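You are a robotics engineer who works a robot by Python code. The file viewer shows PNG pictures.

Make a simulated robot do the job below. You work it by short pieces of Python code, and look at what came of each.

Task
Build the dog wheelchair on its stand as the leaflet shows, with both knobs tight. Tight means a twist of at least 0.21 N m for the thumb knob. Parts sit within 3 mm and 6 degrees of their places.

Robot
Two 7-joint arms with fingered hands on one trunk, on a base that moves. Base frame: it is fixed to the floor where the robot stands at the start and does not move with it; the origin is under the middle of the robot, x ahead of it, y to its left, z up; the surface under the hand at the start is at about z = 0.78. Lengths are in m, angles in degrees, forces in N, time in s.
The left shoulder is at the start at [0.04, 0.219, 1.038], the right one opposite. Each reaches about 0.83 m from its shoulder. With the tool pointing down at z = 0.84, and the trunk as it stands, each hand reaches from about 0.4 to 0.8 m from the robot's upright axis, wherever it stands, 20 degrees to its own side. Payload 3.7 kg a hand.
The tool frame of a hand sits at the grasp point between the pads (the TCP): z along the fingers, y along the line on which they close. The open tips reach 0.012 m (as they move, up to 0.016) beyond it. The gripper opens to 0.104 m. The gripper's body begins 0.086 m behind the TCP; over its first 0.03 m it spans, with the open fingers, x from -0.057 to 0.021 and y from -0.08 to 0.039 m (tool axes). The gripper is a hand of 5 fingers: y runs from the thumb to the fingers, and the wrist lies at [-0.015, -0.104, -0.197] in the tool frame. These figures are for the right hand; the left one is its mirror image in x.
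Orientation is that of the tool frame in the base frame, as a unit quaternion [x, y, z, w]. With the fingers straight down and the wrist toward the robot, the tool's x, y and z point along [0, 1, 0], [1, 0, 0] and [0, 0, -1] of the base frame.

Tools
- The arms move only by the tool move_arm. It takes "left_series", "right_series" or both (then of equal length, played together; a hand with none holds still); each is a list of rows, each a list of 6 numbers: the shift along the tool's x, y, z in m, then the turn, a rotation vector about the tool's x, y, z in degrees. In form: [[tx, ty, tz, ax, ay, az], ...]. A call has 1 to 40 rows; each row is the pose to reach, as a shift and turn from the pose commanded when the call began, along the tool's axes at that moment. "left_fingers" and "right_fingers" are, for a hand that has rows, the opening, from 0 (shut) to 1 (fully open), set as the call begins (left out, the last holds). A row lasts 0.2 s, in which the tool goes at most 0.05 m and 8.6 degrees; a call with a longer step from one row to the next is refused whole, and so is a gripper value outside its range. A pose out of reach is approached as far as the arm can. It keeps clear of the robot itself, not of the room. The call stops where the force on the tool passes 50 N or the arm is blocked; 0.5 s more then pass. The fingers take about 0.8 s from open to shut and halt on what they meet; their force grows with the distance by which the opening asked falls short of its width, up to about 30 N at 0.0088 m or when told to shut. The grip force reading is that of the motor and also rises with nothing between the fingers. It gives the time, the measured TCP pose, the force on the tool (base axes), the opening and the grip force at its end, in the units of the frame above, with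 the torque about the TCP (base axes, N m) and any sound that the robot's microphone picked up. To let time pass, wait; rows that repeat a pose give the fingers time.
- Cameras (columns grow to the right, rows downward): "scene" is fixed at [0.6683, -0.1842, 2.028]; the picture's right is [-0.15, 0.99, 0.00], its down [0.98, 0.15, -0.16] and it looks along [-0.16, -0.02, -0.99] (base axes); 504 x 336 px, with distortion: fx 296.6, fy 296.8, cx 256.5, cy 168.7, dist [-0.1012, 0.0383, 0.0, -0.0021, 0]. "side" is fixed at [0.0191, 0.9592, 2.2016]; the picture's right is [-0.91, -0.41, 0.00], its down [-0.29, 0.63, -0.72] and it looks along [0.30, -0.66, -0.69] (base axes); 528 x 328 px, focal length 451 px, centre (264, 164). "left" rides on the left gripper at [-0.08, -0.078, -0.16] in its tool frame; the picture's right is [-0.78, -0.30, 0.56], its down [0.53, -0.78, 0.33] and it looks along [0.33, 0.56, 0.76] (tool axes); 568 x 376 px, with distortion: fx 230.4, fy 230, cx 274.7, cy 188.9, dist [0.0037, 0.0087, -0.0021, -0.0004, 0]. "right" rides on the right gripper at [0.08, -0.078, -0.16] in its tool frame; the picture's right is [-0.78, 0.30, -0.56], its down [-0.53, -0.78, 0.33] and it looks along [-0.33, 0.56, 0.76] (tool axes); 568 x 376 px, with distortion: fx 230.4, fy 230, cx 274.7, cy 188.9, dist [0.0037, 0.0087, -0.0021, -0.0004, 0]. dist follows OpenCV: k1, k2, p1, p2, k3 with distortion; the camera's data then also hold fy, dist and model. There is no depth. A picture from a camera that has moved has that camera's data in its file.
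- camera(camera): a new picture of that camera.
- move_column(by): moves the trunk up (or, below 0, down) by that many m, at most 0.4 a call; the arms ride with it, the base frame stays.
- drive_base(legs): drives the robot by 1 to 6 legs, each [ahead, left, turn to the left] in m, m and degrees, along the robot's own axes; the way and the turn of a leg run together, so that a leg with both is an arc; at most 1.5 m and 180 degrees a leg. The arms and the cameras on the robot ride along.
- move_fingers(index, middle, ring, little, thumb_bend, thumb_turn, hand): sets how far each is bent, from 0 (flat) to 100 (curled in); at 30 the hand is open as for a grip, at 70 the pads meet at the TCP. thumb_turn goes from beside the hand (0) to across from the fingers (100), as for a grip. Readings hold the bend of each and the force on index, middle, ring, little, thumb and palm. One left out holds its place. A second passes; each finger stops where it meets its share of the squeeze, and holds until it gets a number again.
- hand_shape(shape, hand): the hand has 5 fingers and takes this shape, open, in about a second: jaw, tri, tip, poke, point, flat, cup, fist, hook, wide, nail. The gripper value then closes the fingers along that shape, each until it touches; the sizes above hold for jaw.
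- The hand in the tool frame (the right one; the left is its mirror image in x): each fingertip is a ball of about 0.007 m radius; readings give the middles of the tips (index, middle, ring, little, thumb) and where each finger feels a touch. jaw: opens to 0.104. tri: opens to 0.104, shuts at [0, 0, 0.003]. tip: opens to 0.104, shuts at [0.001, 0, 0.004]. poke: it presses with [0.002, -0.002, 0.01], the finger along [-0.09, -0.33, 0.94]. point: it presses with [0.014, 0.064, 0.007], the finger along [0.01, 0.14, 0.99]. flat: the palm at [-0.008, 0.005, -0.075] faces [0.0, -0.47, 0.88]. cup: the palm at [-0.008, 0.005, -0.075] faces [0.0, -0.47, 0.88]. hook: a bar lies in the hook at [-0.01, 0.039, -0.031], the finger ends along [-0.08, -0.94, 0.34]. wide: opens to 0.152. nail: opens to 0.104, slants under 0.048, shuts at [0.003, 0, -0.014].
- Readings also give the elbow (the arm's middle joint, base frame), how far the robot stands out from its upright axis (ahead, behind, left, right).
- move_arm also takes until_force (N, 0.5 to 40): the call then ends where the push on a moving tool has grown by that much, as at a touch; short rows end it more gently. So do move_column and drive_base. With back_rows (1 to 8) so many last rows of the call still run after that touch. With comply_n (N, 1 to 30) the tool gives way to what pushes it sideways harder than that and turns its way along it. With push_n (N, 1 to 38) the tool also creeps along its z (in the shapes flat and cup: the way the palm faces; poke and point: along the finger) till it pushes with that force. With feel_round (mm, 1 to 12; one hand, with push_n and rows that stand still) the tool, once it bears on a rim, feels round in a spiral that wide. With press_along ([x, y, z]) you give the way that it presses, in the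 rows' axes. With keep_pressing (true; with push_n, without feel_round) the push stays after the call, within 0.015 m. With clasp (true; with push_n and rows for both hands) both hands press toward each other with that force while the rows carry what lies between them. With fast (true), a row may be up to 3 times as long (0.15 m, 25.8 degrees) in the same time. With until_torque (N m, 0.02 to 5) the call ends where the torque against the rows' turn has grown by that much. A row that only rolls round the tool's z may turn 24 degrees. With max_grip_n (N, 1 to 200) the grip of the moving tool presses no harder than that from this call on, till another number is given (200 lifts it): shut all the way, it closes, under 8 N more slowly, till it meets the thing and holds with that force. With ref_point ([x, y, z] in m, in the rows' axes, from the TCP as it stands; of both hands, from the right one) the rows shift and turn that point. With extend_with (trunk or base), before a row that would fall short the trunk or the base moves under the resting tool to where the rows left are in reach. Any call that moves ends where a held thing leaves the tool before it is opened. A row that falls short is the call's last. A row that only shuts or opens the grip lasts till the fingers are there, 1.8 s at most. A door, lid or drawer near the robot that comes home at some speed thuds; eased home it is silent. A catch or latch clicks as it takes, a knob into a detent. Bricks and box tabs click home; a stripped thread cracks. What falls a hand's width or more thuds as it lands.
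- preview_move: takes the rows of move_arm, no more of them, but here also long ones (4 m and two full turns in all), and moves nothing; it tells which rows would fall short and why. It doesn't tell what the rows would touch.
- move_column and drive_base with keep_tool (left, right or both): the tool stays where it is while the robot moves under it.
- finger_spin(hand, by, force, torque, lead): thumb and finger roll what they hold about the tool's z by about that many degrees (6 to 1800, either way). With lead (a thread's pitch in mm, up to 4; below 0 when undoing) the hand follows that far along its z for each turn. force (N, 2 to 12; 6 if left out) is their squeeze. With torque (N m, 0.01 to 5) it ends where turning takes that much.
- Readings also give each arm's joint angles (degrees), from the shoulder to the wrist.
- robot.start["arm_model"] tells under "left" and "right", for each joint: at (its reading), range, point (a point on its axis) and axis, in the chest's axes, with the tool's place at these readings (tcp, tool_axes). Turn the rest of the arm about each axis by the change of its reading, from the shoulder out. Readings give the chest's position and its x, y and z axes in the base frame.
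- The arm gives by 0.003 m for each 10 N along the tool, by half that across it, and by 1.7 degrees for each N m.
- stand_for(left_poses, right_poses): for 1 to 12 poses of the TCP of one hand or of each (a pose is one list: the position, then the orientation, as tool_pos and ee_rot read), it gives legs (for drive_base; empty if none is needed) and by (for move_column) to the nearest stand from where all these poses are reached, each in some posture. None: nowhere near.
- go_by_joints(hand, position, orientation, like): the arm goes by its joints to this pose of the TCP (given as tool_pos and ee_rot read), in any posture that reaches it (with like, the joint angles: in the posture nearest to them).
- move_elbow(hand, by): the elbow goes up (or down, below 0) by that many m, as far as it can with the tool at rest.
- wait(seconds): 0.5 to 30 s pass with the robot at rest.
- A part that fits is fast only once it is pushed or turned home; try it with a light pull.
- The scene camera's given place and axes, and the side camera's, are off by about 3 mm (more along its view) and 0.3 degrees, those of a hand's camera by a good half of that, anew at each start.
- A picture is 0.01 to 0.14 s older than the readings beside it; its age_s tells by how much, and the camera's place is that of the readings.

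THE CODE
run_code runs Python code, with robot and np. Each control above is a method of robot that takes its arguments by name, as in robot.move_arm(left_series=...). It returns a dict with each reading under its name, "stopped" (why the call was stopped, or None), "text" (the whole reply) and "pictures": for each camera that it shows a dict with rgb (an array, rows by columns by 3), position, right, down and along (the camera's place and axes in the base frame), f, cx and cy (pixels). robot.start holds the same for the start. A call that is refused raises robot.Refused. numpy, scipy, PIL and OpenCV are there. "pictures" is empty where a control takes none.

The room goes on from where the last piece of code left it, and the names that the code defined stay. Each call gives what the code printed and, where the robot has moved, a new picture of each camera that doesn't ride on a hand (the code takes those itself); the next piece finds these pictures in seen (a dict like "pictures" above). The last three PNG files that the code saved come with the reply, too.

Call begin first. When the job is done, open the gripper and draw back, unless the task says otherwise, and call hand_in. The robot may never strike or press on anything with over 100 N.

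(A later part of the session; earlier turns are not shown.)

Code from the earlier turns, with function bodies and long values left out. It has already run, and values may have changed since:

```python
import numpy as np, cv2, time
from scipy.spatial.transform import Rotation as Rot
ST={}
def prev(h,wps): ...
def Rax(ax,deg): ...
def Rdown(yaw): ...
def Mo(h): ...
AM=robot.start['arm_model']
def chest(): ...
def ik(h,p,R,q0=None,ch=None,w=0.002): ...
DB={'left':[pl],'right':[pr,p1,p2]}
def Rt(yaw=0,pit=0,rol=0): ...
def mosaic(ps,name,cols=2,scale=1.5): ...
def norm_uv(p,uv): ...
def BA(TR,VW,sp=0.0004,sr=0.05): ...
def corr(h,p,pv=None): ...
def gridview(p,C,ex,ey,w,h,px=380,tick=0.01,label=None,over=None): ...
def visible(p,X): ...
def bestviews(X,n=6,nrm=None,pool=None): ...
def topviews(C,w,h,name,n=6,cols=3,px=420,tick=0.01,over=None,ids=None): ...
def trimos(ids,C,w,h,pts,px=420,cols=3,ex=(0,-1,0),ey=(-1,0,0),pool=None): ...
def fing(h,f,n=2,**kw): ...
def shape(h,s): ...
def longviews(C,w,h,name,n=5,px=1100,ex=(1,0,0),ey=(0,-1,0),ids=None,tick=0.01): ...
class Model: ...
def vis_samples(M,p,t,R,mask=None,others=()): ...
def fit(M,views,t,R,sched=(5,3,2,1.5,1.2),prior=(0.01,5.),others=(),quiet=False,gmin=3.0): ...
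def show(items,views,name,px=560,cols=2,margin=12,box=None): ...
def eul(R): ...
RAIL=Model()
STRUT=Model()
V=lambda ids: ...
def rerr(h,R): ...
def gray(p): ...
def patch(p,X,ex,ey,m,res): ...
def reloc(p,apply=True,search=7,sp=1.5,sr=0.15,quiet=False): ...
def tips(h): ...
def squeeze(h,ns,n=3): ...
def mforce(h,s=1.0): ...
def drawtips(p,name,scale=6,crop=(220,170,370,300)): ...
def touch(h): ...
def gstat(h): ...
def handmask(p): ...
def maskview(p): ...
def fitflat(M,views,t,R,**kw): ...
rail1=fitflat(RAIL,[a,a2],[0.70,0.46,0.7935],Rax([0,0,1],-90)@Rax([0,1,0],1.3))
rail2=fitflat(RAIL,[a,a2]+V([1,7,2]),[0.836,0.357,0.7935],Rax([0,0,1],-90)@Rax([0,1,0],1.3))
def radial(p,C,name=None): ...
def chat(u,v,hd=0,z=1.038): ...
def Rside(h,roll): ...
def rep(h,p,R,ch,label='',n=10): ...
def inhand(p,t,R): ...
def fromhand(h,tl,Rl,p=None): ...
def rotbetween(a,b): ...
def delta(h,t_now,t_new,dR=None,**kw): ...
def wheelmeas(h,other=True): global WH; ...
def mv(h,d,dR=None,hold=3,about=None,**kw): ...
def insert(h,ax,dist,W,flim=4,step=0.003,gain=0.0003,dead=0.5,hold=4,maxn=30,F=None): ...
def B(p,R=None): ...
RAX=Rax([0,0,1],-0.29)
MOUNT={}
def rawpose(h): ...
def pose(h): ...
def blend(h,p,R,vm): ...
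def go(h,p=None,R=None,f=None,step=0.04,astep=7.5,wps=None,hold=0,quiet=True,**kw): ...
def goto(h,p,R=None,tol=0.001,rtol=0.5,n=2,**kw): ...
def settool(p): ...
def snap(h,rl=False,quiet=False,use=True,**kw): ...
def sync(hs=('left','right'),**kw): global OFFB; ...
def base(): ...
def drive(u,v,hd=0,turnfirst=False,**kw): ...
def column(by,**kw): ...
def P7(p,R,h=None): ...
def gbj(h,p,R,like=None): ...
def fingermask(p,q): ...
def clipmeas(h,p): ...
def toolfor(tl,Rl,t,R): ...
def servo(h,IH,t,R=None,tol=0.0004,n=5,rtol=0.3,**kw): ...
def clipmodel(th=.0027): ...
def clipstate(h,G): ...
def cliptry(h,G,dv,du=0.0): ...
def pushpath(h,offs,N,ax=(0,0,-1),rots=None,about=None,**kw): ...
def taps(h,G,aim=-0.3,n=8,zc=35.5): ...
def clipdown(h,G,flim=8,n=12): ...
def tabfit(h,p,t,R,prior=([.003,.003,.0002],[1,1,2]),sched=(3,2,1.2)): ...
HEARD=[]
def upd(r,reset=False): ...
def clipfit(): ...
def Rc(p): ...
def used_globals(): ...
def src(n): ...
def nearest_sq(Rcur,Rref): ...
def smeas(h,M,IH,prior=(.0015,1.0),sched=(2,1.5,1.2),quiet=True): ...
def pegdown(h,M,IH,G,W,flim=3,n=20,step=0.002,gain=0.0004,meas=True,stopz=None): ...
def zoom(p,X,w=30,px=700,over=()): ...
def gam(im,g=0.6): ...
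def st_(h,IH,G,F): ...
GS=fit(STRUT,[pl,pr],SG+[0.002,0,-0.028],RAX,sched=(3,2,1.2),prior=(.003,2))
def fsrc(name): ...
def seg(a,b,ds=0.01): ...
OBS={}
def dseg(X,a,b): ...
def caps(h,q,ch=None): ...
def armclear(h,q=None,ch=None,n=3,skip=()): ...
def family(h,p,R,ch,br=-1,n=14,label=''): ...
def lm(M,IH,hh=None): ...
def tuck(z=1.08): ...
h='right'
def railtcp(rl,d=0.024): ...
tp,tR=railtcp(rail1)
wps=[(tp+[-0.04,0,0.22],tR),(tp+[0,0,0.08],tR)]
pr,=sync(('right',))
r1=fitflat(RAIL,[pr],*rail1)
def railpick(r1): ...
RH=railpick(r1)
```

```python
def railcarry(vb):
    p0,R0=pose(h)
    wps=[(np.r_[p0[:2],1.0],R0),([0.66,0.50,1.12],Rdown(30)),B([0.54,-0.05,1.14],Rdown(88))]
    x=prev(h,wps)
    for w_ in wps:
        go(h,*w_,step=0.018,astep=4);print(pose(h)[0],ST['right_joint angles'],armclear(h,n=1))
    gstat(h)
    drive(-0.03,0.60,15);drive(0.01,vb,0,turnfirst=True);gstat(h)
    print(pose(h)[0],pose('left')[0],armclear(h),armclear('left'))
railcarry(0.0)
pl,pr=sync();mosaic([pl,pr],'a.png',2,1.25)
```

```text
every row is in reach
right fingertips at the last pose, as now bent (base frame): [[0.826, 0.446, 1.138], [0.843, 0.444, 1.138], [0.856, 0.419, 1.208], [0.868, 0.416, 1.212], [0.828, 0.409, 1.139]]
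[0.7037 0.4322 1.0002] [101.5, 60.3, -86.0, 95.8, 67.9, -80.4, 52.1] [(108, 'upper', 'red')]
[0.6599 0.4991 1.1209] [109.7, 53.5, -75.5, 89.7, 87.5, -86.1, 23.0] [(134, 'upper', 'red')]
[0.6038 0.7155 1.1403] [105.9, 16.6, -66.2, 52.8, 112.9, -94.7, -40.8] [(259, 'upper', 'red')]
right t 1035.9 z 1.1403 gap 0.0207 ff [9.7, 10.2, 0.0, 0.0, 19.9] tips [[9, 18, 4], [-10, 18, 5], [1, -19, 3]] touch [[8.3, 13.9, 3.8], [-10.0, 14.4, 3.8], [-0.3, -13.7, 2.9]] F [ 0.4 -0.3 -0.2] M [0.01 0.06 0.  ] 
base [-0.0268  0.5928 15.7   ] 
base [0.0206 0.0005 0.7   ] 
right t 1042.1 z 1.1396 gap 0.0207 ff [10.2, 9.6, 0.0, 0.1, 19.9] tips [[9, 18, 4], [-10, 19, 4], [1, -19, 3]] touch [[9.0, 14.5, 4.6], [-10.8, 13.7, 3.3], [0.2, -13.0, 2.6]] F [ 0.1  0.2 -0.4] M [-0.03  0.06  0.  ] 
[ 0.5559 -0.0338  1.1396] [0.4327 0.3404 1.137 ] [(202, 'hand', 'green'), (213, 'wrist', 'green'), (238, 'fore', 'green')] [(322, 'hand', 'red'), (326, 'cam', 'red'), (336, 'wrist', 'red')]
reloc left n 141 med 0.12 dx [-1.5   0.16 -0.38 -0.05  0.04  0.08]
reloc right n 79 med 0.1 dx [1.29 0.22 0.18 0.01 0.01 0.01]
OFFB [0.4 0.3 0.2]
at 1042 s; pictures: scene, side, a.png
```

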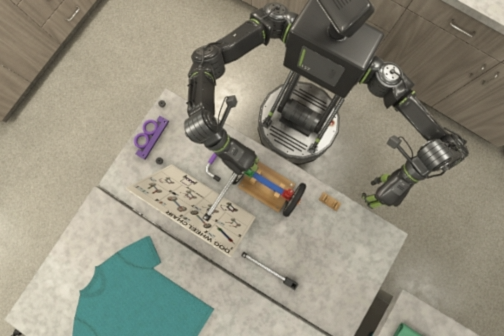

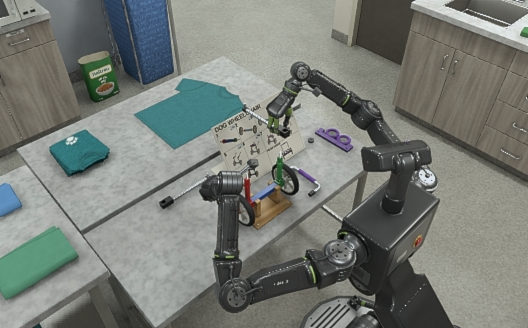

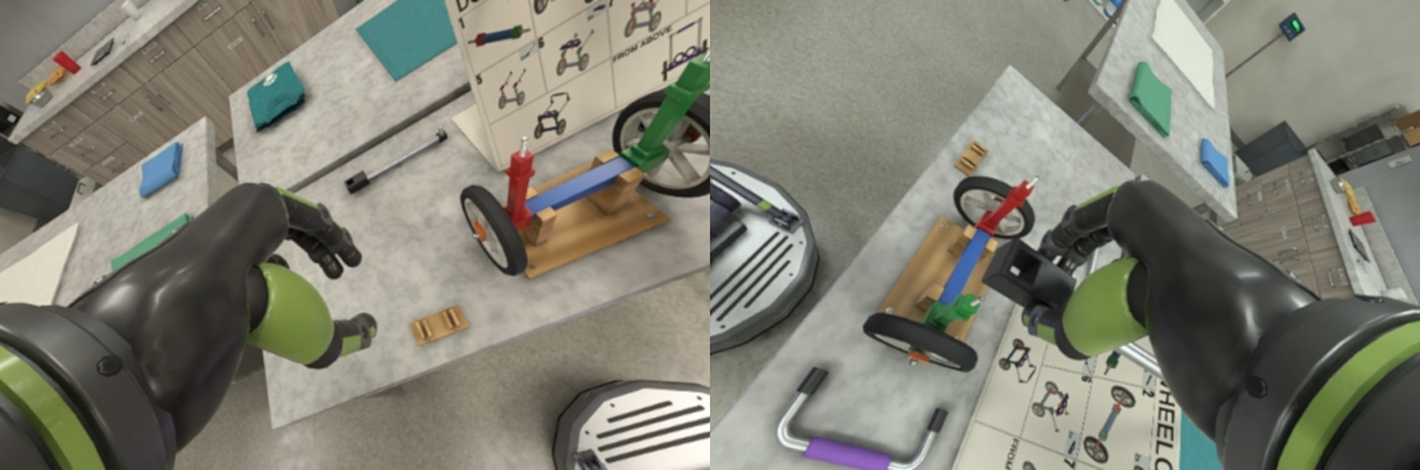

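```python
fsrc('fakecam');fsrc('handmask');fsrc('visible')
def handpts(h,p,R,wide=0.05):
    sx=1 if h=='right' else -1
    P=[[x,y,z] for x in(-0.05,-0.02,0.015) for y,z in((wide*0.6,0.005),(wide,-0.04),(wide,-0.08),(0.03,-0.11),(-0.02,-0.14),(-0.06,-0.17),(-0.1,-0.2))]+[[0,-wide*0.6,0.005],[0,-wide,-0.04],[0,-0.06,-0.09],[0.08,-0.078,-0.16],[0.09,-0.095,-0.18],[-0.015,-0.104,-0.197]]
    return p+np.array(P)*[sx,1,1]@R.T
def findview(h,targets,campos,extra=(),n=4000,minclear=0.045,seed=0,spread=0.04,ebox=((-90,60),(-30,70),(-100,60))):
    rs_=np.random.RandomState(seed);m=DB[h][-1]['mask'];m=cv2.erode(m,np.ones((15,15),np.uint8))
    X=np.vstack([o[0] for k,o in OBS.items()]+[np.atleast_2d(e) for e in extra]);from scipy.spatial import cKDTree;kd=cKDTree(X)
    out=[];sg=1 if h=='left' else -1
    for i in range(n):
        e=[rs_.uniform(*b) for b in ebox];e=[e[0]*sg,e[1],e[2]*sg];R=Rt(*e);c=np.array(campos)+rs_.randn(3)*spread*rs_.rand()
        Rcm=R@MOUNT[h][1];cc=(np.array(targets)-c)@Rcm
        if cc[:,2].min()<0.08: continue
        uv=cc[:,:2]/cc[:,2:]*230+[274.7,188.9]
        if uv[:,0].min()<25 or uv[:,0].max()>540 or uv[:,1].min()<20 or uv[:,1].max()>355: continue
        if not m[uv[:,1].astype(int),uv[:,0].astype(int)].all(): continue
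        p=c-R@MOUNT[h][0];d=kd.query(handpts(h,p,R))[0].min()
        if d<minclear: continue
        out.append((np.linalg.norm(c-campos)+0.0002*np.linalg.norm(uv[0]-[275,189])+0.0002*np.abs(e).sum(),e,p,R,c,d,uv))
    out.sort(key=lambda x:x[0]);res=[]
    for s,e,p,R,c,d,uv in out[:25]:
        q,err=ik(h,p,R)
        rg=np.array(AM[h]['range']);mg=np.minimum(q-rg[:,0],rg[:,1]-q).min()
        if err<0.15 and mg>8:
            ac=armclear(h,q,n=1)[0]
            if ac[0]>25: print(np.round(e),p.round(3),'cam',c.round(3),'clr',round(d,3),uv.round().tolist(),q.round().tolist(),ac);res.append((p,R))
        if len(res)>=4: break
    return res
G=np.array([0.546,-0.027,1.011])
ext=[handpts('right',G+[0.024,0,dz],Rdown(90)) for dz in(-0.01,0.06)]+[seg(G+[0,0,dz],G+[0.24,0,dz]) for dz in(-0.01,0.05)]
vv=findview('left',[G,G+[0.1,0,0.02],G+[0.2,0,0.03],G+[0,0,-0.05],G+[0,0,0.05]],np.array([0.48,0.17,1.08]),ext)
```

```text
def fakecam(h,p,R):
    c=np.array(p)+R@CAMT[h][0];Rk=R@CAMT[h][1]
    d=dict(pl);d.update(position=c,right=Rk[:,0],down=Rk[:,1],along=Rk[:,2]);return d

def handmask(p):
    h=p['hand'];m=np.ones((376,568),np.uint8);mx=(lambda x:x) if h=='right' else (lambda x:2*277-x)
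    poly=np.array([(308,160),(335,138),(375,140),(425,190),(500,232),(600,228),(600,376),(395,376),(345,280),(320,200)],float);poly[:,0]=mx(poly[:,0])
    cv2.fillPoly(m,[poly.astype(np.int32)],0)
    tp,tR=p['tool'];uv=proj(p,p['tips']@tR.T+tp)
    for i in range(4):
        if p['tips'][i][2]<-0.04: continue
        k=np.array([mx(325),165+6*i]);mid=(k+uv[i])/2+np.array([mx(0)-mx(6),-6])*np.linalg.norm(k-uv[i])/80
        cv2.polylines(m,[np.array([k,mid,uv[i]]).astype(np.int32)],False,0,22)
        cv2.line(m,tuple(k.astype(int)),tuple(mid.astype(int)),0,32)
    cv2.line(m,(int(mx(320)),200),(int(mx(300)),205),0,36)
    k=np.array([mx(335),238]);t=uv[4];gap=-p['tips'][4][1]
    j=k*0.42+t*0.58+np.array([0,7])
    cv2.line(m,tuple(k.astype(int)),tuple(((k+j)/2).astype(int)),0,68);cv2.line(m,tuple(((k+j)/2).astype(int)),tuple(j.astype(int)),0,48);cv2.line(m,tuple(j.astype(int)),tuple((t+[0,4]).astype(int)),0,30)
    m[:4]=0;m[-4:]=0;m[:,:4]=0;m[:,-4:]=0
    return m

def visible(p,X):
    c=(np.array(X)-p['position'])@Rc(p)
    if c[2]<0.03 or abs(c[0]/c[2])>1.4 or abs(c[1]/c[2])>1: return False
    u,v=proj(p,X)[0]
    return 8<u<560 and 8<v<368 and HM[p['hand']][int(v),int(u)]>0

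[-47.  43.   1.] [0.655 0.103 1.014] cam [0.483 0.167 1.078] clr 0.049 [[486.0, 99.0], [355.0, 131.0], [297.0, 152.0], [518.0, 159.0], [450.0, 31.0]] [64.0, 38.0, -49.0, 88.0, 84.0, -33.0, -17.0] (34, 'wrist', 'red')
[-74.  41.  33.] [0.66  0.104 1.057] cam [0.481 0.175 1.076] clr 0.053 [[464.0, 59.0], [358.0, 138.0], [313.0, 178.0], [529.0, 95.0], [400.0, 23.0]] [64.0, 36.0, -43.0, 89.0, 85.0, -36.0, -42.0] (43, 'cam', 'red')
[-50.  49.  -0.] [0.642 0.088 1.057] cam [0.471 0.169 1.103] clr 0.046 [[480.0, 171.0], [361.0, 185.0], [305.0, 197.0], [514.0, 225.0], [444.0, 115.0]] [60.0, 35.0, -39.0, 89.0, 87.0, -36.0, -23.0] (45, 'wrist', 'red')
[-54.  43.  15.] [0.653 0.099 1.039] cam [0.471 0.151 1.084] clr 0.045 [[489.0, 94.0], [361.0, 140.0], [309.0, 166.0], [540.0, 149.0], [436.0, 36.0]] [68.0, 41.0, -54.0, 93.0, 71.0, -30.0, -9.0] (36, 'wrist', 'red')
at 1042 s; pictures: none, as the robot has not moved
```

```python
Rl=Rt(-50,49,0);pL=np.array([0.642,0.10,1.068])
wl=[([0.56,0.24,1.16],Rt(-35,35,0)),([0.635,0.12,1.12],Rl),(pL,Rl)]
x=prev('left',wl)
for w_ in wl: go('left',*w_,step=0.025,hold=1);print(armclear('left'))
tp,tR=toolfor(*RH,G+[0,0,0.06],RAX);print(tp,eul(tR))
go(h,tp,tR,step=0.012,hold=2)
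pl=snap('left',True);pr=snap('right',True);q=dict(pl);fingermask(q,pr)
g=fit(RAIL,[pr,q],*fromhand(h,*RH,p=pr),sched=(5,3,2,1.2),prior=(.002,3));print(eul(g[1]));RH=inhand(pr,*g);print(RH[0]*1e3)
GS=fit(STRUT,[pr,q],*GS,sched=(3,2,1.2),prior=(.002,1),others=[(RAIL,*g)]);print(eul(GS[1]),GS[0]+GS[1]@[0,0,0.156])
show([(RAIL,*g),(STRUT,*GS)],[pr,q],'a.png',px=700,box=(G+[0.02,0,0.03],0.16));mosaic([pl,pr],'b.png',2,1.25)
```

```text
every row is in reach
left fingertips at the last pose, as now bent (base frame): [[0.628, -0.176, 1.083], [0.644, -0.171, 1.083], [0.64, -0.104, 1.1], [0.649, -0.096, 1.103], [0.627, -0.144, 1.049]]
[(238, 'hand', 'red'), (243, 'wrist', 'red'), (251, 'cam', 'red')]
[(116, 'wrist', 'red'), (124, 'hand', 'red'), (128, 'cam', 'red')]
[(64, 'wrist', 'red'), (71, 'hand', 'red'), (76, 'cam', 'red')]
[ 0.5702 -0.0282  1.0763] [-179.91    1.09  179.74]
reloc left n 151 med 0.07 dx [-0.42 -0.3  -0.12  0.01  0.02  0.01]
reloc right n 62 med 0.1 dx [-0.35 -0.24  0.4  -0.1   0.    0.05]
fit n 250 med 0.44 inl 0.57 t [ 0.5466 -0.0295  1.0731] d [ 0.03 -1.55  2.57  2.91  1.19  0.72] sd [0.07 0.09 0.07 0.3  0.05 0.1 ]
[0.27 1.38 2.87]
[24.2085 -0.2807  2.2922]
fit n 322 med 0.41 inl 0.56 t [ 0.546  -0.0259  0.8545] d [-2.06  0.17 -0.75 -0.    1.4  -0.3 ] sd [0.12 0.18 0.13 0.1  0.06 0.26]
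[0.48 0.21 0.12] [ 0.5465 -0.0262  1.0105]
at 1050 s; pictures: scene, side, a.png, b.png
```

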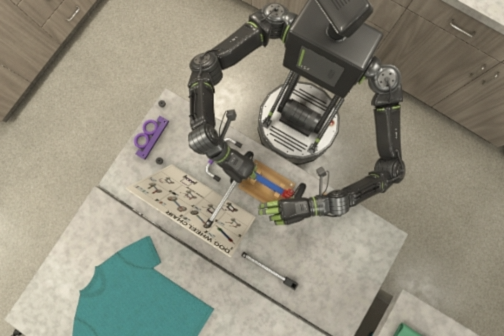

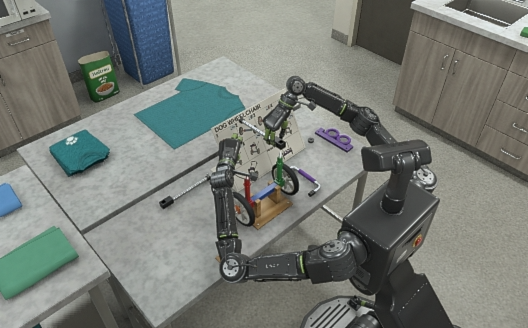

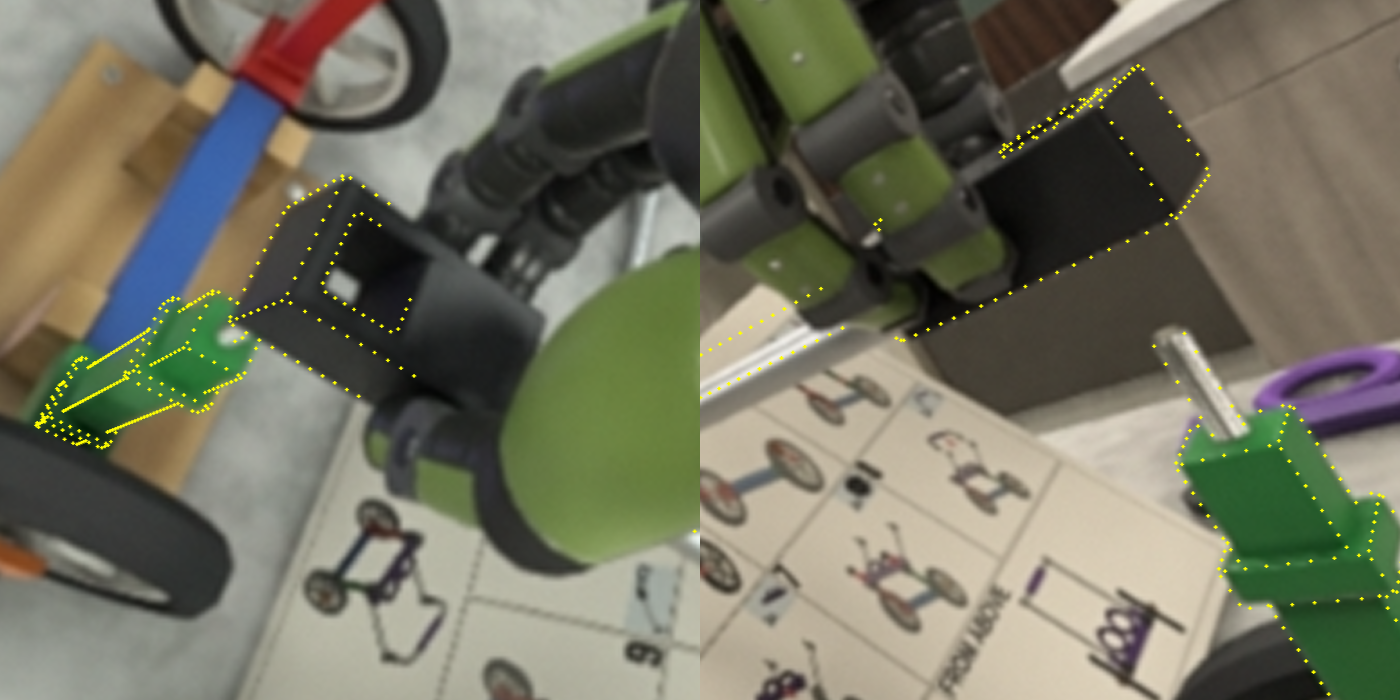

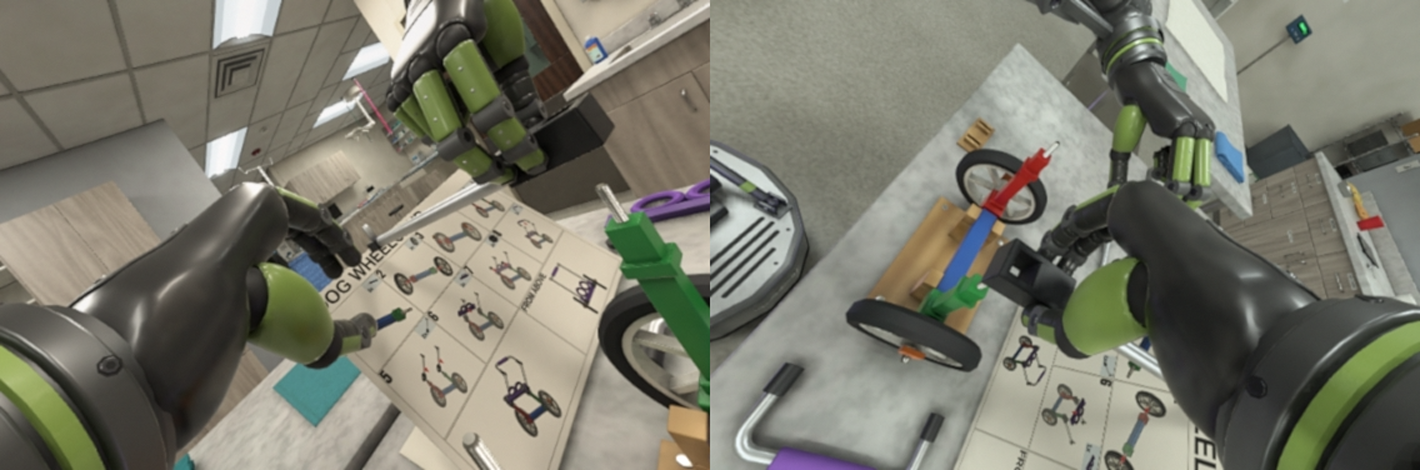

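```python
G=GS[0]+GS[1]@[0,0,0.156];RG=Rax([0,0,1],0.0)
def rm(prior=(.0015,2),sched=(3,2,1.2),others=()):
    p=snap('right',True,quiet=True);q=dict(snap('left',True,quiet=True));fingermask(q,p)
    g=fit(RAIL,[p,q],*fromhand('right',*RH,p=p),sched=sched,prior=prior,quiet=True,others=others);return g,p,q
delta(h,g[0],G+[0,0,0.047],RG@g[1].T,hold=2,step=0.006)
g,pr,q=rm();RH=inhand(pr,*g);print(((g[0]-G)*1e3).round(1),eul(g[1]),RH[0]*1e3)
show([(RAIL,*g)],[q],'b.png',px=1000,margin=10)
for i in range(3):
    dR=RG@g[1].T;an=np.degrees(np.linalg.norm(Rot.from_matrix(dR).as_rotvec()))
    e=G+[0,0,0.017]-g[0]
    if np.linalg.norm(e[:2])<0.0005 and abs(e[2])<0.0012 and an<0.8: break
    r=delta(h,g[0],G+[0,0,0.017],dR if an>0.6 else None,hold=2,step=0.005,until_force=2.5)
    g,pr,q=rm(others=[(STRUT,*GS)]);RH=inhand(pr,*g);print(((g[0]-G)*1e3).round(1),eul(g[1]),RH[0]*1e3)
show([(RAIL,*g),(STRUT,*GS)],[pr,q],'a.png',px=700,box=(G+[0.01,0,0.01],0.10))
```

```text
[-0.5  0.2 47.3] [-0.05  0.91 -0.48] [23.959  -0.4697  2.0233]
[-0.  -0.6 17.1] [0.4  0.56 0.75] [23.8941 -0.9013  2.0692]
[-0.7 -0.4 17.6] [-0.    0.26 -0.46] [23.9087 -0.9896  2.1273]
[-0.2 -0.2 17.3] [ 0.01  0.23 -0.39] [23.9028 -0.9628  2.0953]
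at 1054 s; pictures: scene, side, b.png, a.png
```

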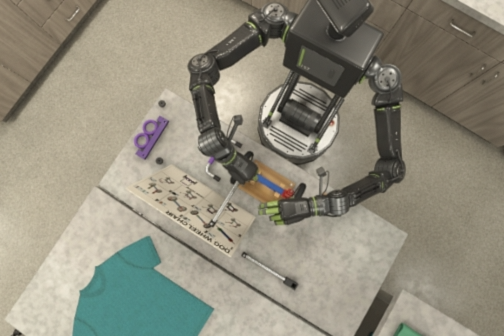

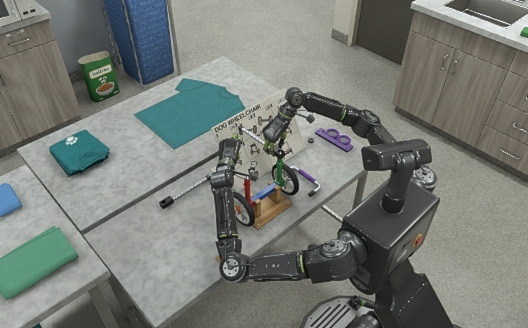

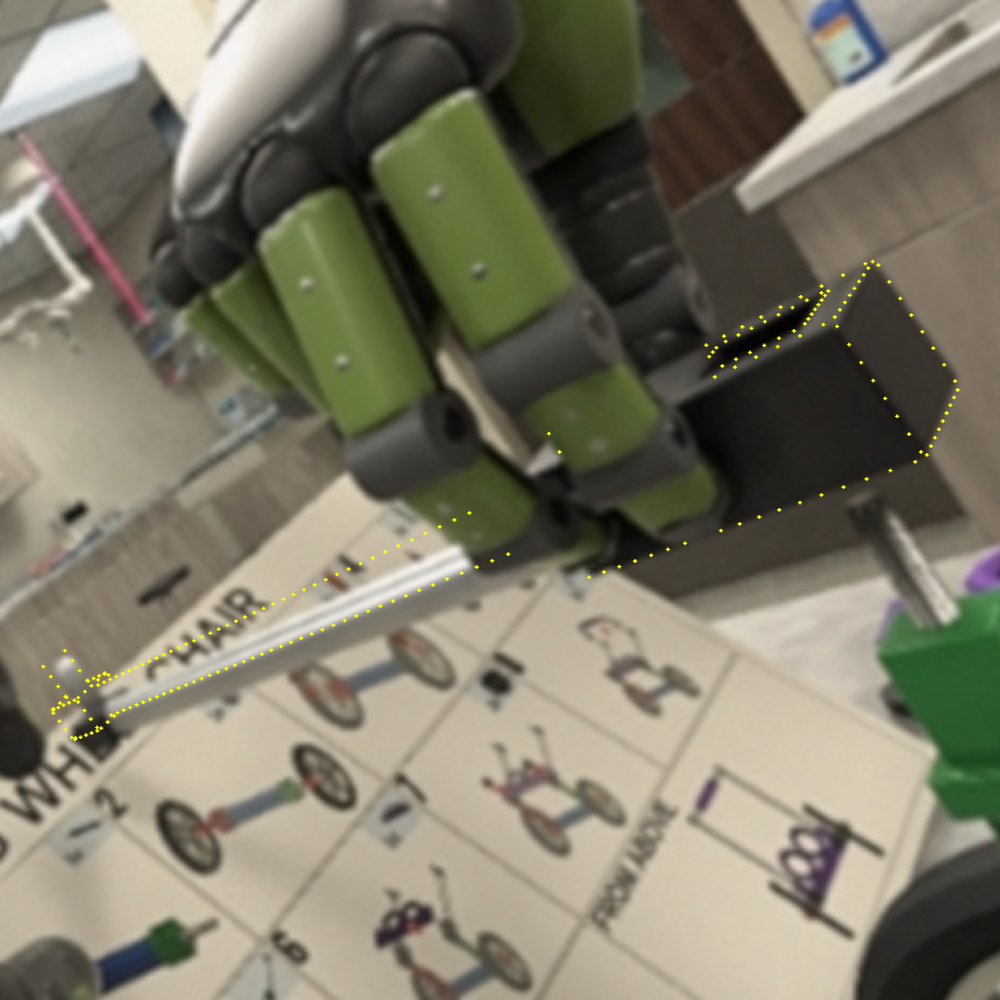

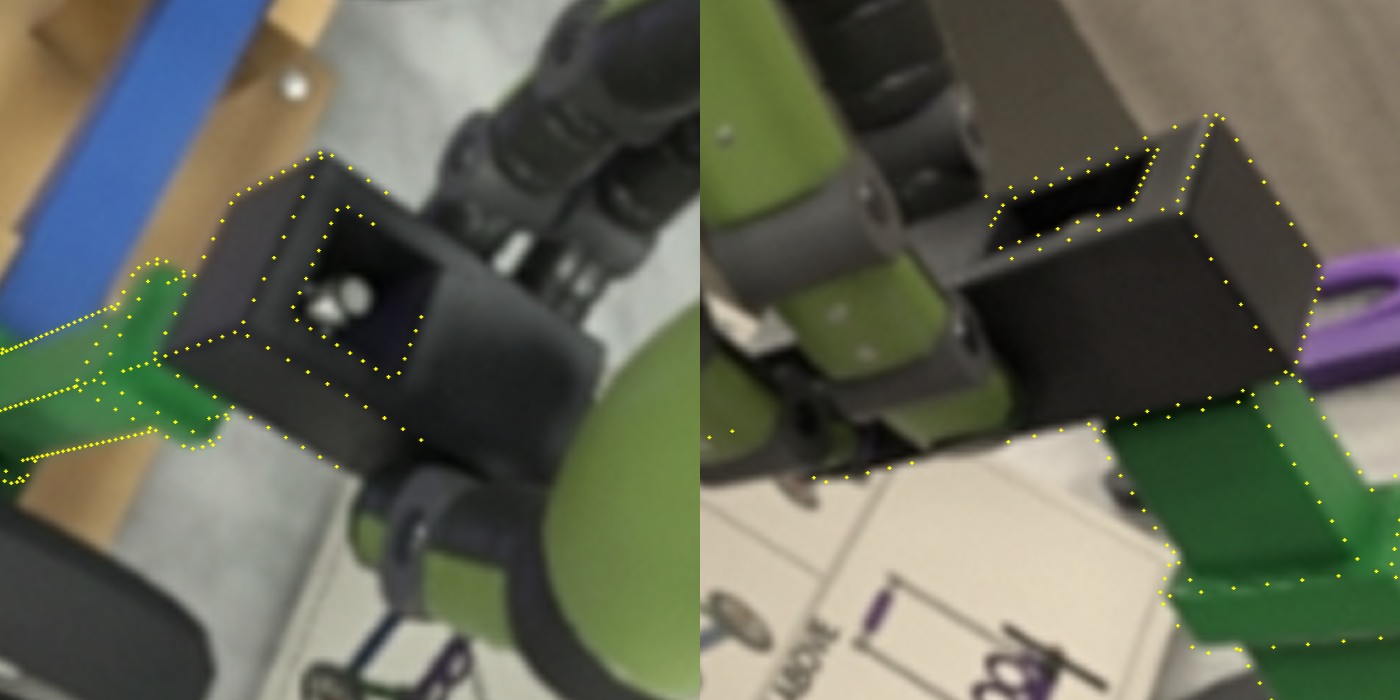

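```python
def railmodel(zt=-0.006):
    M=Model();M.box([-.0135,-.0135,-.013],[.0405,.0135,.013]);M.rect([0,0,.013],[.0085,0,0],[0,.0085,0]);M.cyl([.0405,0,zt],[.221,0,zt],.006)
    M.box([.221,-.009,zt-.007],[.239,.009,zt+.007]);M.cyl([.23,0,zt+.007],[.23,0,zt+.024],.005);return M
RAILold=RAIL;RAIL=railmodel()
vs=[x for x in DB['right']+DB['left'] if x.get('dx') is not None][-400:]
X2=np.array([0.8346,0.24,0.79])
vs=sorted([x for x in vs if visible(x,X2+[0,0.11,0]) and visible(x,X2-[0,0.11,0])],key=lambda x:np.linalg.norm(x['position']-X2))
vs=vs[:1]+V(bestviews(X2,4))
r2=fit(RAIL,vs,rail2[0],Rax([0,0,1],-90.2),sched=(3,2,1.2),prior=([.002,.002,.001],[1,1,1]));print(eul(r2[1]))
show([(RAIL,*r2)],vs[:4],'b.png',px=700,margin=10)
g=fit(RAIL,[pr,q],*g,sched=(4,3,2,1.2),prior=(.001,2),others=[(STRUT,*GS)]);print(((g[0]-G)*1e3).round(1),eul(g[1]))
show([(RAIL,*g)],[q,pr],'a.png',px=700,margin=10)
```

```text
fit n 982 med 0.29 inl 0.72 t [0.8351 0.3556 0.7919] d [ 0.45 -0.18 -1.22 -0.57  0.55  0.01] sd [0.19 0.07 0.21 0.1  0.28 0.09]
[-90.19  -0.57  -0.54]
fit n 287 med 0.37 inl 0.62 t [ 0.5462 -0.0265  1.0277] d [-0.1   0.01 -0.06  0.51  0.31  1.02] sd [0.07 0.08 0.07 0.33 0.04 0.06]
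[-0.3 -0.2 17.2] [1.04 0.54 0.13]
at 1054 s; pictures: b.png, a.png
```

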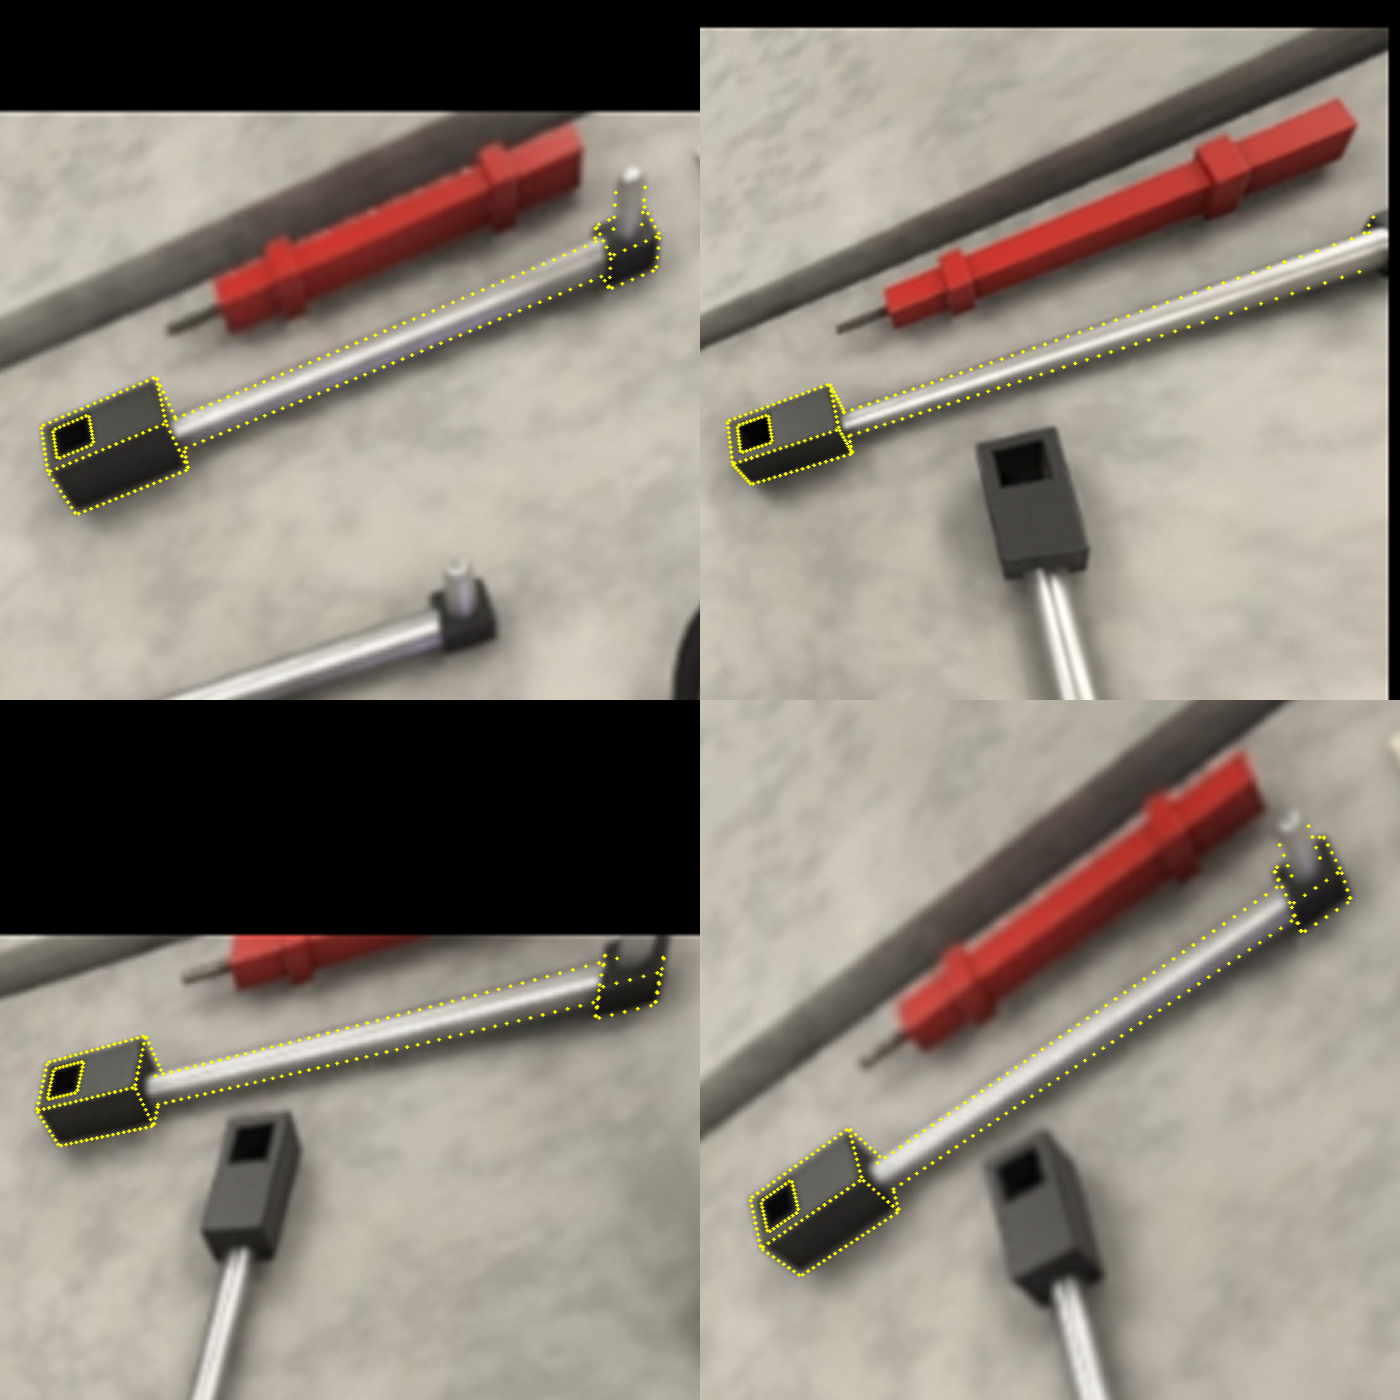

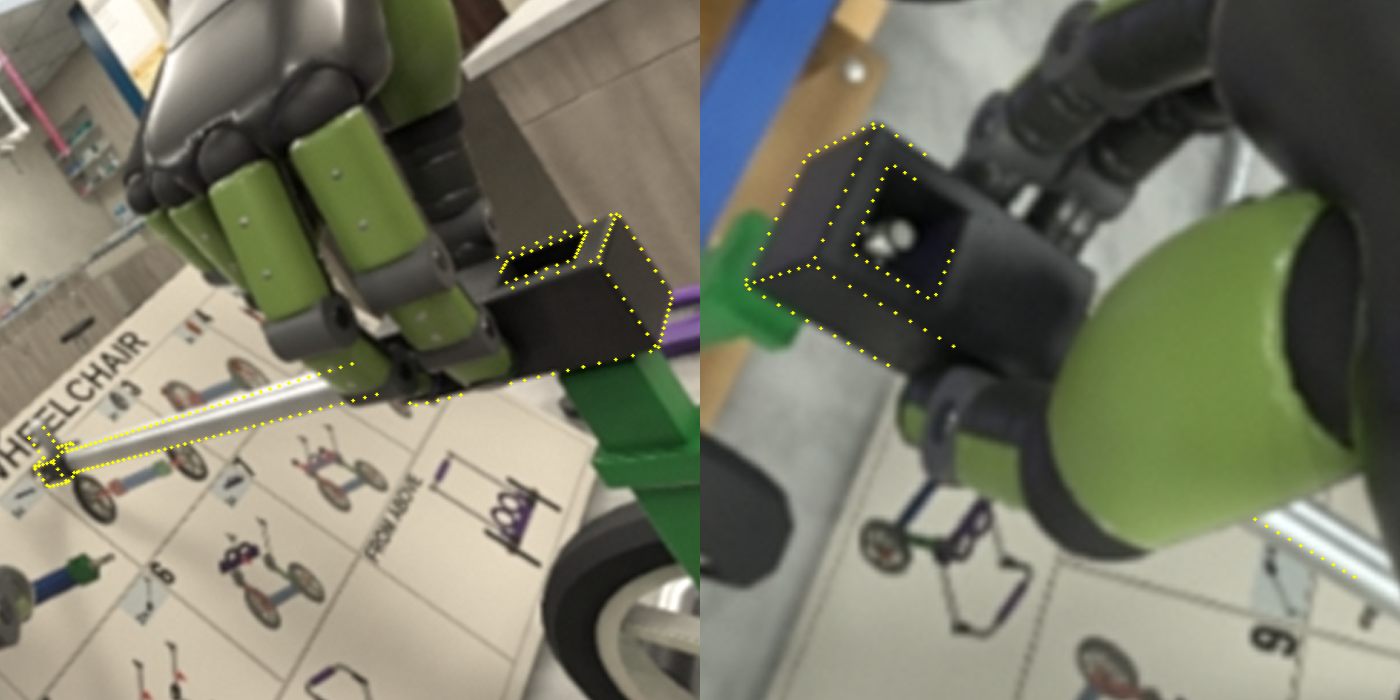

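```python
RH=inhand(pr,*g);n0=len(HEARD)
delta(h,g[0],G+[0,0,0.0155],Rax([0,0,1],0.2)@g[1].T,hold=2,step=0.005)
g,pr,q=rm(others=[(STRUT,*GS)]);RH=inhand(pr,*g);print(((g[0]-G)*1e3).round(1),eul(g[1]))
W=mforce(h,0.6);print(W)
def raildown(n,flim,step=0.002):
    global g,pr,q,RH
    F=np.zeros(3)
    for i in range(n):
        c=np.clip(np.where(np.abs(F)>0.6,F,0)*[1,1,0]*0.0003,-0.0006,0.0006)
        F=mv(h,c+[0,0,-step],hold=4)-W
        g,pr,q=rm(others=[(STRUT,*GS)]);RH=inhand(pr,*g);print('  ',((g[0]-G)*1e3).round(1),eul(g[1]).round(1),F.round(1))
        if F[2]>flim: break
    return F
e=G-g[0]
if np.linalg.norm(e[:2])>0.0005: mv(h,e*[1,1,0],hold=2)
F=raildown(6,2.0)
show([(RAIL,*g),(STRUT,*GS)],[pr,q],'a.png',px=700,box=(G+[0.01,0,0.0],0.10))
```

```text
[ 0.7  0.1 14.9] [ 0.52  0.   -0.07]
[-0.1814  0.3578 -0.76  ]
   [ 0.3  0.6 12.7] [-0.3  0.  -0.9] [ 0.1 -0.5  0. ]
   [ 0.4  1.6 10.4] [-0.4 -0.1 -1.3] [ 0.2 -0.1  0.3]
   [0.  0.5 7.9] [-0.7  0.6 -1. ] [ 0.3 -0.6  0.2]
   [0.5 0.7 6.6] [-0.8  1.  -0.9] [ 0.1 -0.5  0.5]
   [0.4 0.6 5.3] [-1.6  1.1 -0.3] [-0.3 -0.3 -0.2]
   [0.9 0.6 3.1] [-1.5  1.8 -1. ] [-0.5 -0.8  0.4]
at 1063 s; pictures: scene, side, a.png
```

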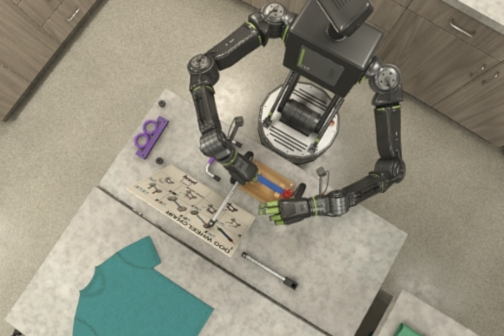

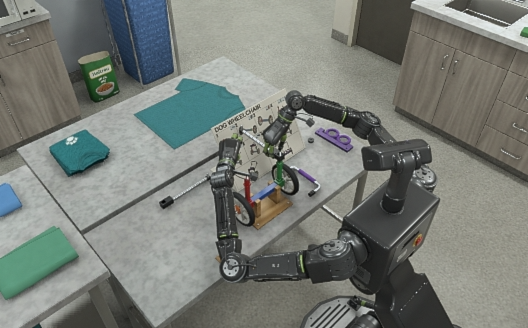

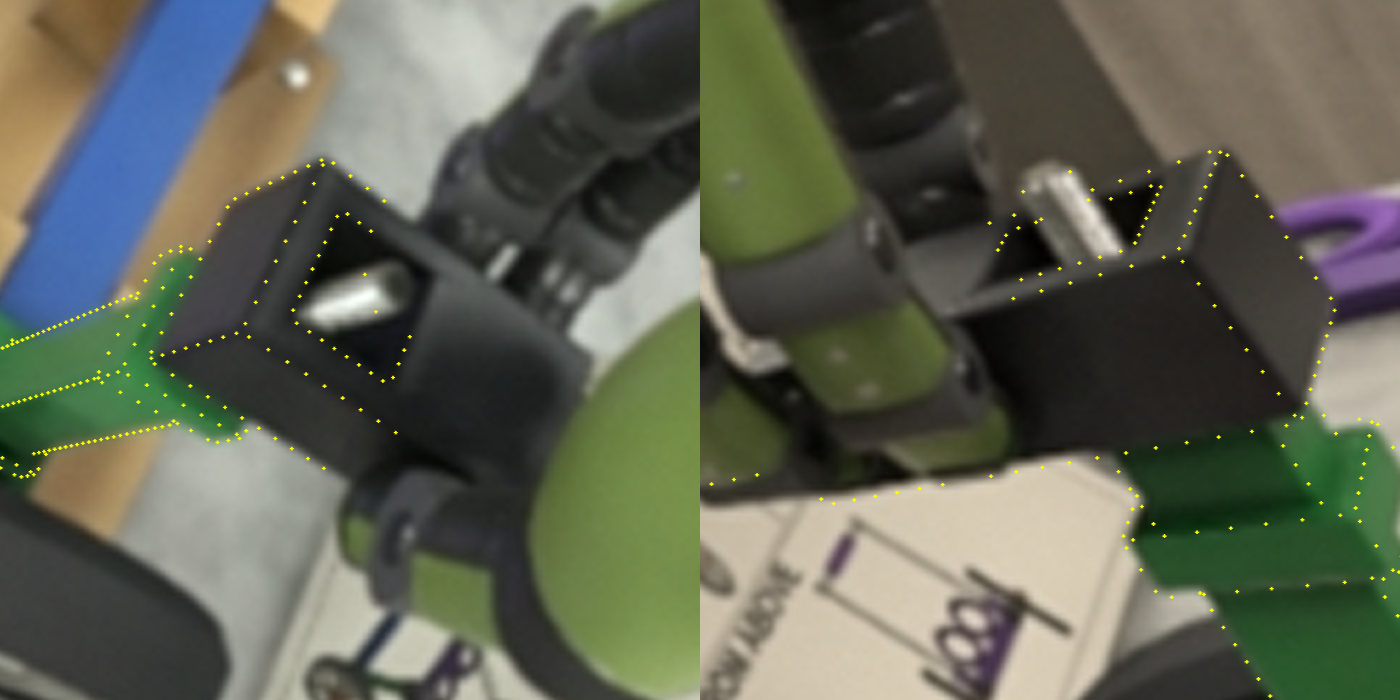

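```python
F=mv(h,[0,0,0],Rax([0,1,0],-1.5)@Rax([0,0,1],1.0),hold=3,about=g[0],astep=1)-W;print(F.round(1))
F=raildown(10,3.0)
print(HEARD[n0:])
show([(RAIL,*g),(STRUT,*GS)],[pr,q],'a.png',px=700,box=(G+[0.01,0,0.0],0.10))
```

```text
[-0.1 -0.3  0.3]
   [ 0.1  0.1 -0.1] [-1.1 -0.2 -1.9] [-0.3 -0.5  0. ]
   [ 0.3  0.1 -1.1] [-1.2  0.3 -1.8] [-0.3 -0.3  0.2]
   [ 0.8  0.4 -2.7] [-1.4  0.4 -0.6] [-0.5 -0.7  1. ]
   [ 0.4  0.5 -4.2] [-0.9  1.3 -0.3] [-0.4 -2.1  1.9]
   [ 0.5  0.2 -4.3] [ 0.1  1.6 -1.1] [-0.4 -1.5  3.6]
[]
at 1070 s; pictures: scene, side, a.png
```

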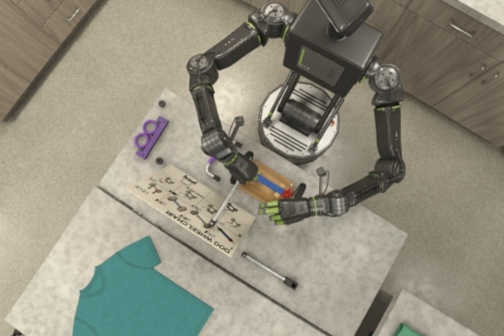

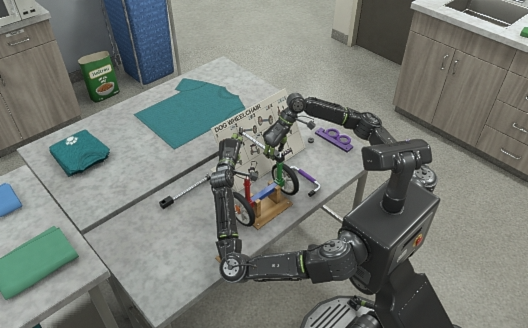

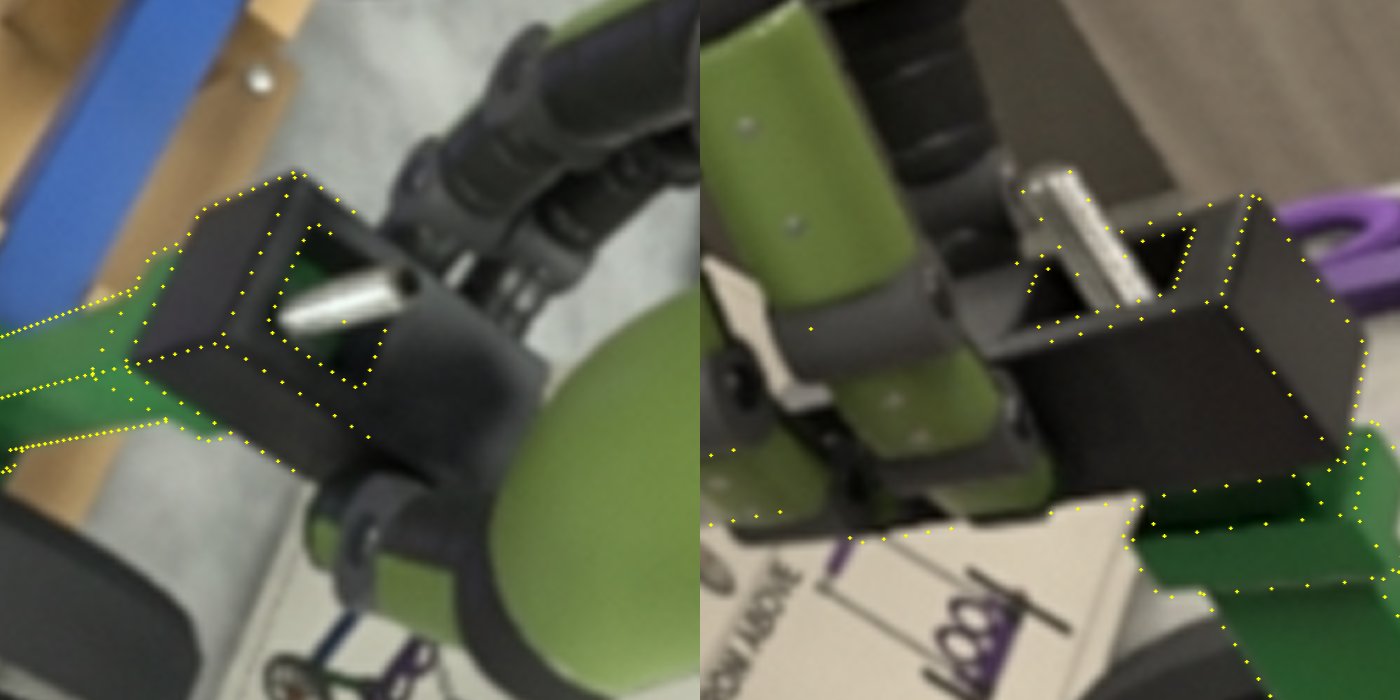

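```python
def railstep(d,dp=0,dr=0,dy=0):
    global g,pr,q,RH
    dR=Rax([0,1,0],dp)@Rax([1,0,0],dr)@Rax([0,0,1],dy) if (dp or dr or dy) else None
    F=mv(h,d,dR,hold=4,about=g[0],astep=1)-W
    g,pr,q=rm(others=[(STRUT,*GS)]);RH=inhand(pr,*g);print('  ',((g[0]-G)*1e3).round(1),eul(g[1]).round(1),F.round(1),Mo(h).round(2),eul(pose(h)[1]).round(1));return F
F=railstep([0,-0.0008,0],-1.2)
for i in range(10):
    c=np.clip(np.where(np.abs(F)>0.6,F,0)*[1,1,0]*0.0003,-0.0006,0.0006)
    pit=eul(g[1])[1]
    F=railstep(c+[0,0,-0.0015 if F[2]<3 else -0.0004],-1.0 if (pit>0.2 and F[2]>1.2) else 0)
    if F[2]>6 or g[0][2]-G[2]<-0.012 or len(HEARD)>n0: break
print(HEARD[n0:])
show([(RAIL,*g),(STRUT,*GS)],[pr,q],'a.png',px=700,box=(G+[0.01,0,0.0],0.10))
```

```text
[-0.  -0.1 -4.2] [ 0.1  1.5 -1.4] [0.8 0.1 3.2] [ 0.07  0.09 -0.06] [ 179.5    7.3 -177.4]
   [ 0.1 -0.  -5.3] [-0.3  0.2 -0.6] [0.5 1.7 1.5] [ 0.07  0.11 -0.04] [ 179.5    8.1 -177.3]
   [-0.  -0.1 -6.4] [-0.4 -0.6 -0.4] [0.5 2.3 2.2] [ 0.1   0.08 -0.04] [ 179.7    9.2 -177.3]
   [ 0.1  0.2 -8.6] [-0.3 -0.8 -0.7] [-0.1  0.4  1.8] [ 0.06  0.08 -0.08] [ 179.7    9.2 -177.2]
   [ 0.4  0.2 -9.3] [-0.2  0.6 -0.6] [-0.9 -1.8  3. ] [ 0.02  0.07 -0.03] [ 179.8    9.2 -177.3]
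   [  0.   -0.2 -11.3] [-0.3 -0.4 -1.7] [-0.2  0.5  1.7] [ 0.07  0.09 -0.04] [ 179.7   10.1 -177.4]
   [  0.1  -0.1 -11.5] [-0.3 -0.  -1.6] [-0.3  0.4  2.8] [ 0.07  0.1  -0.05] [ 179.7   10.1 -177.4]
   [  0.2  -0.3 -12.2] [-0.1  0.2 -1.9] [-0.3 -0.2  3.6] [ 0.06  0.13 -0.04] [ 179.6   10.2 -177.4]
[]
at 1079 s; pictures: scene, side, a.png
```

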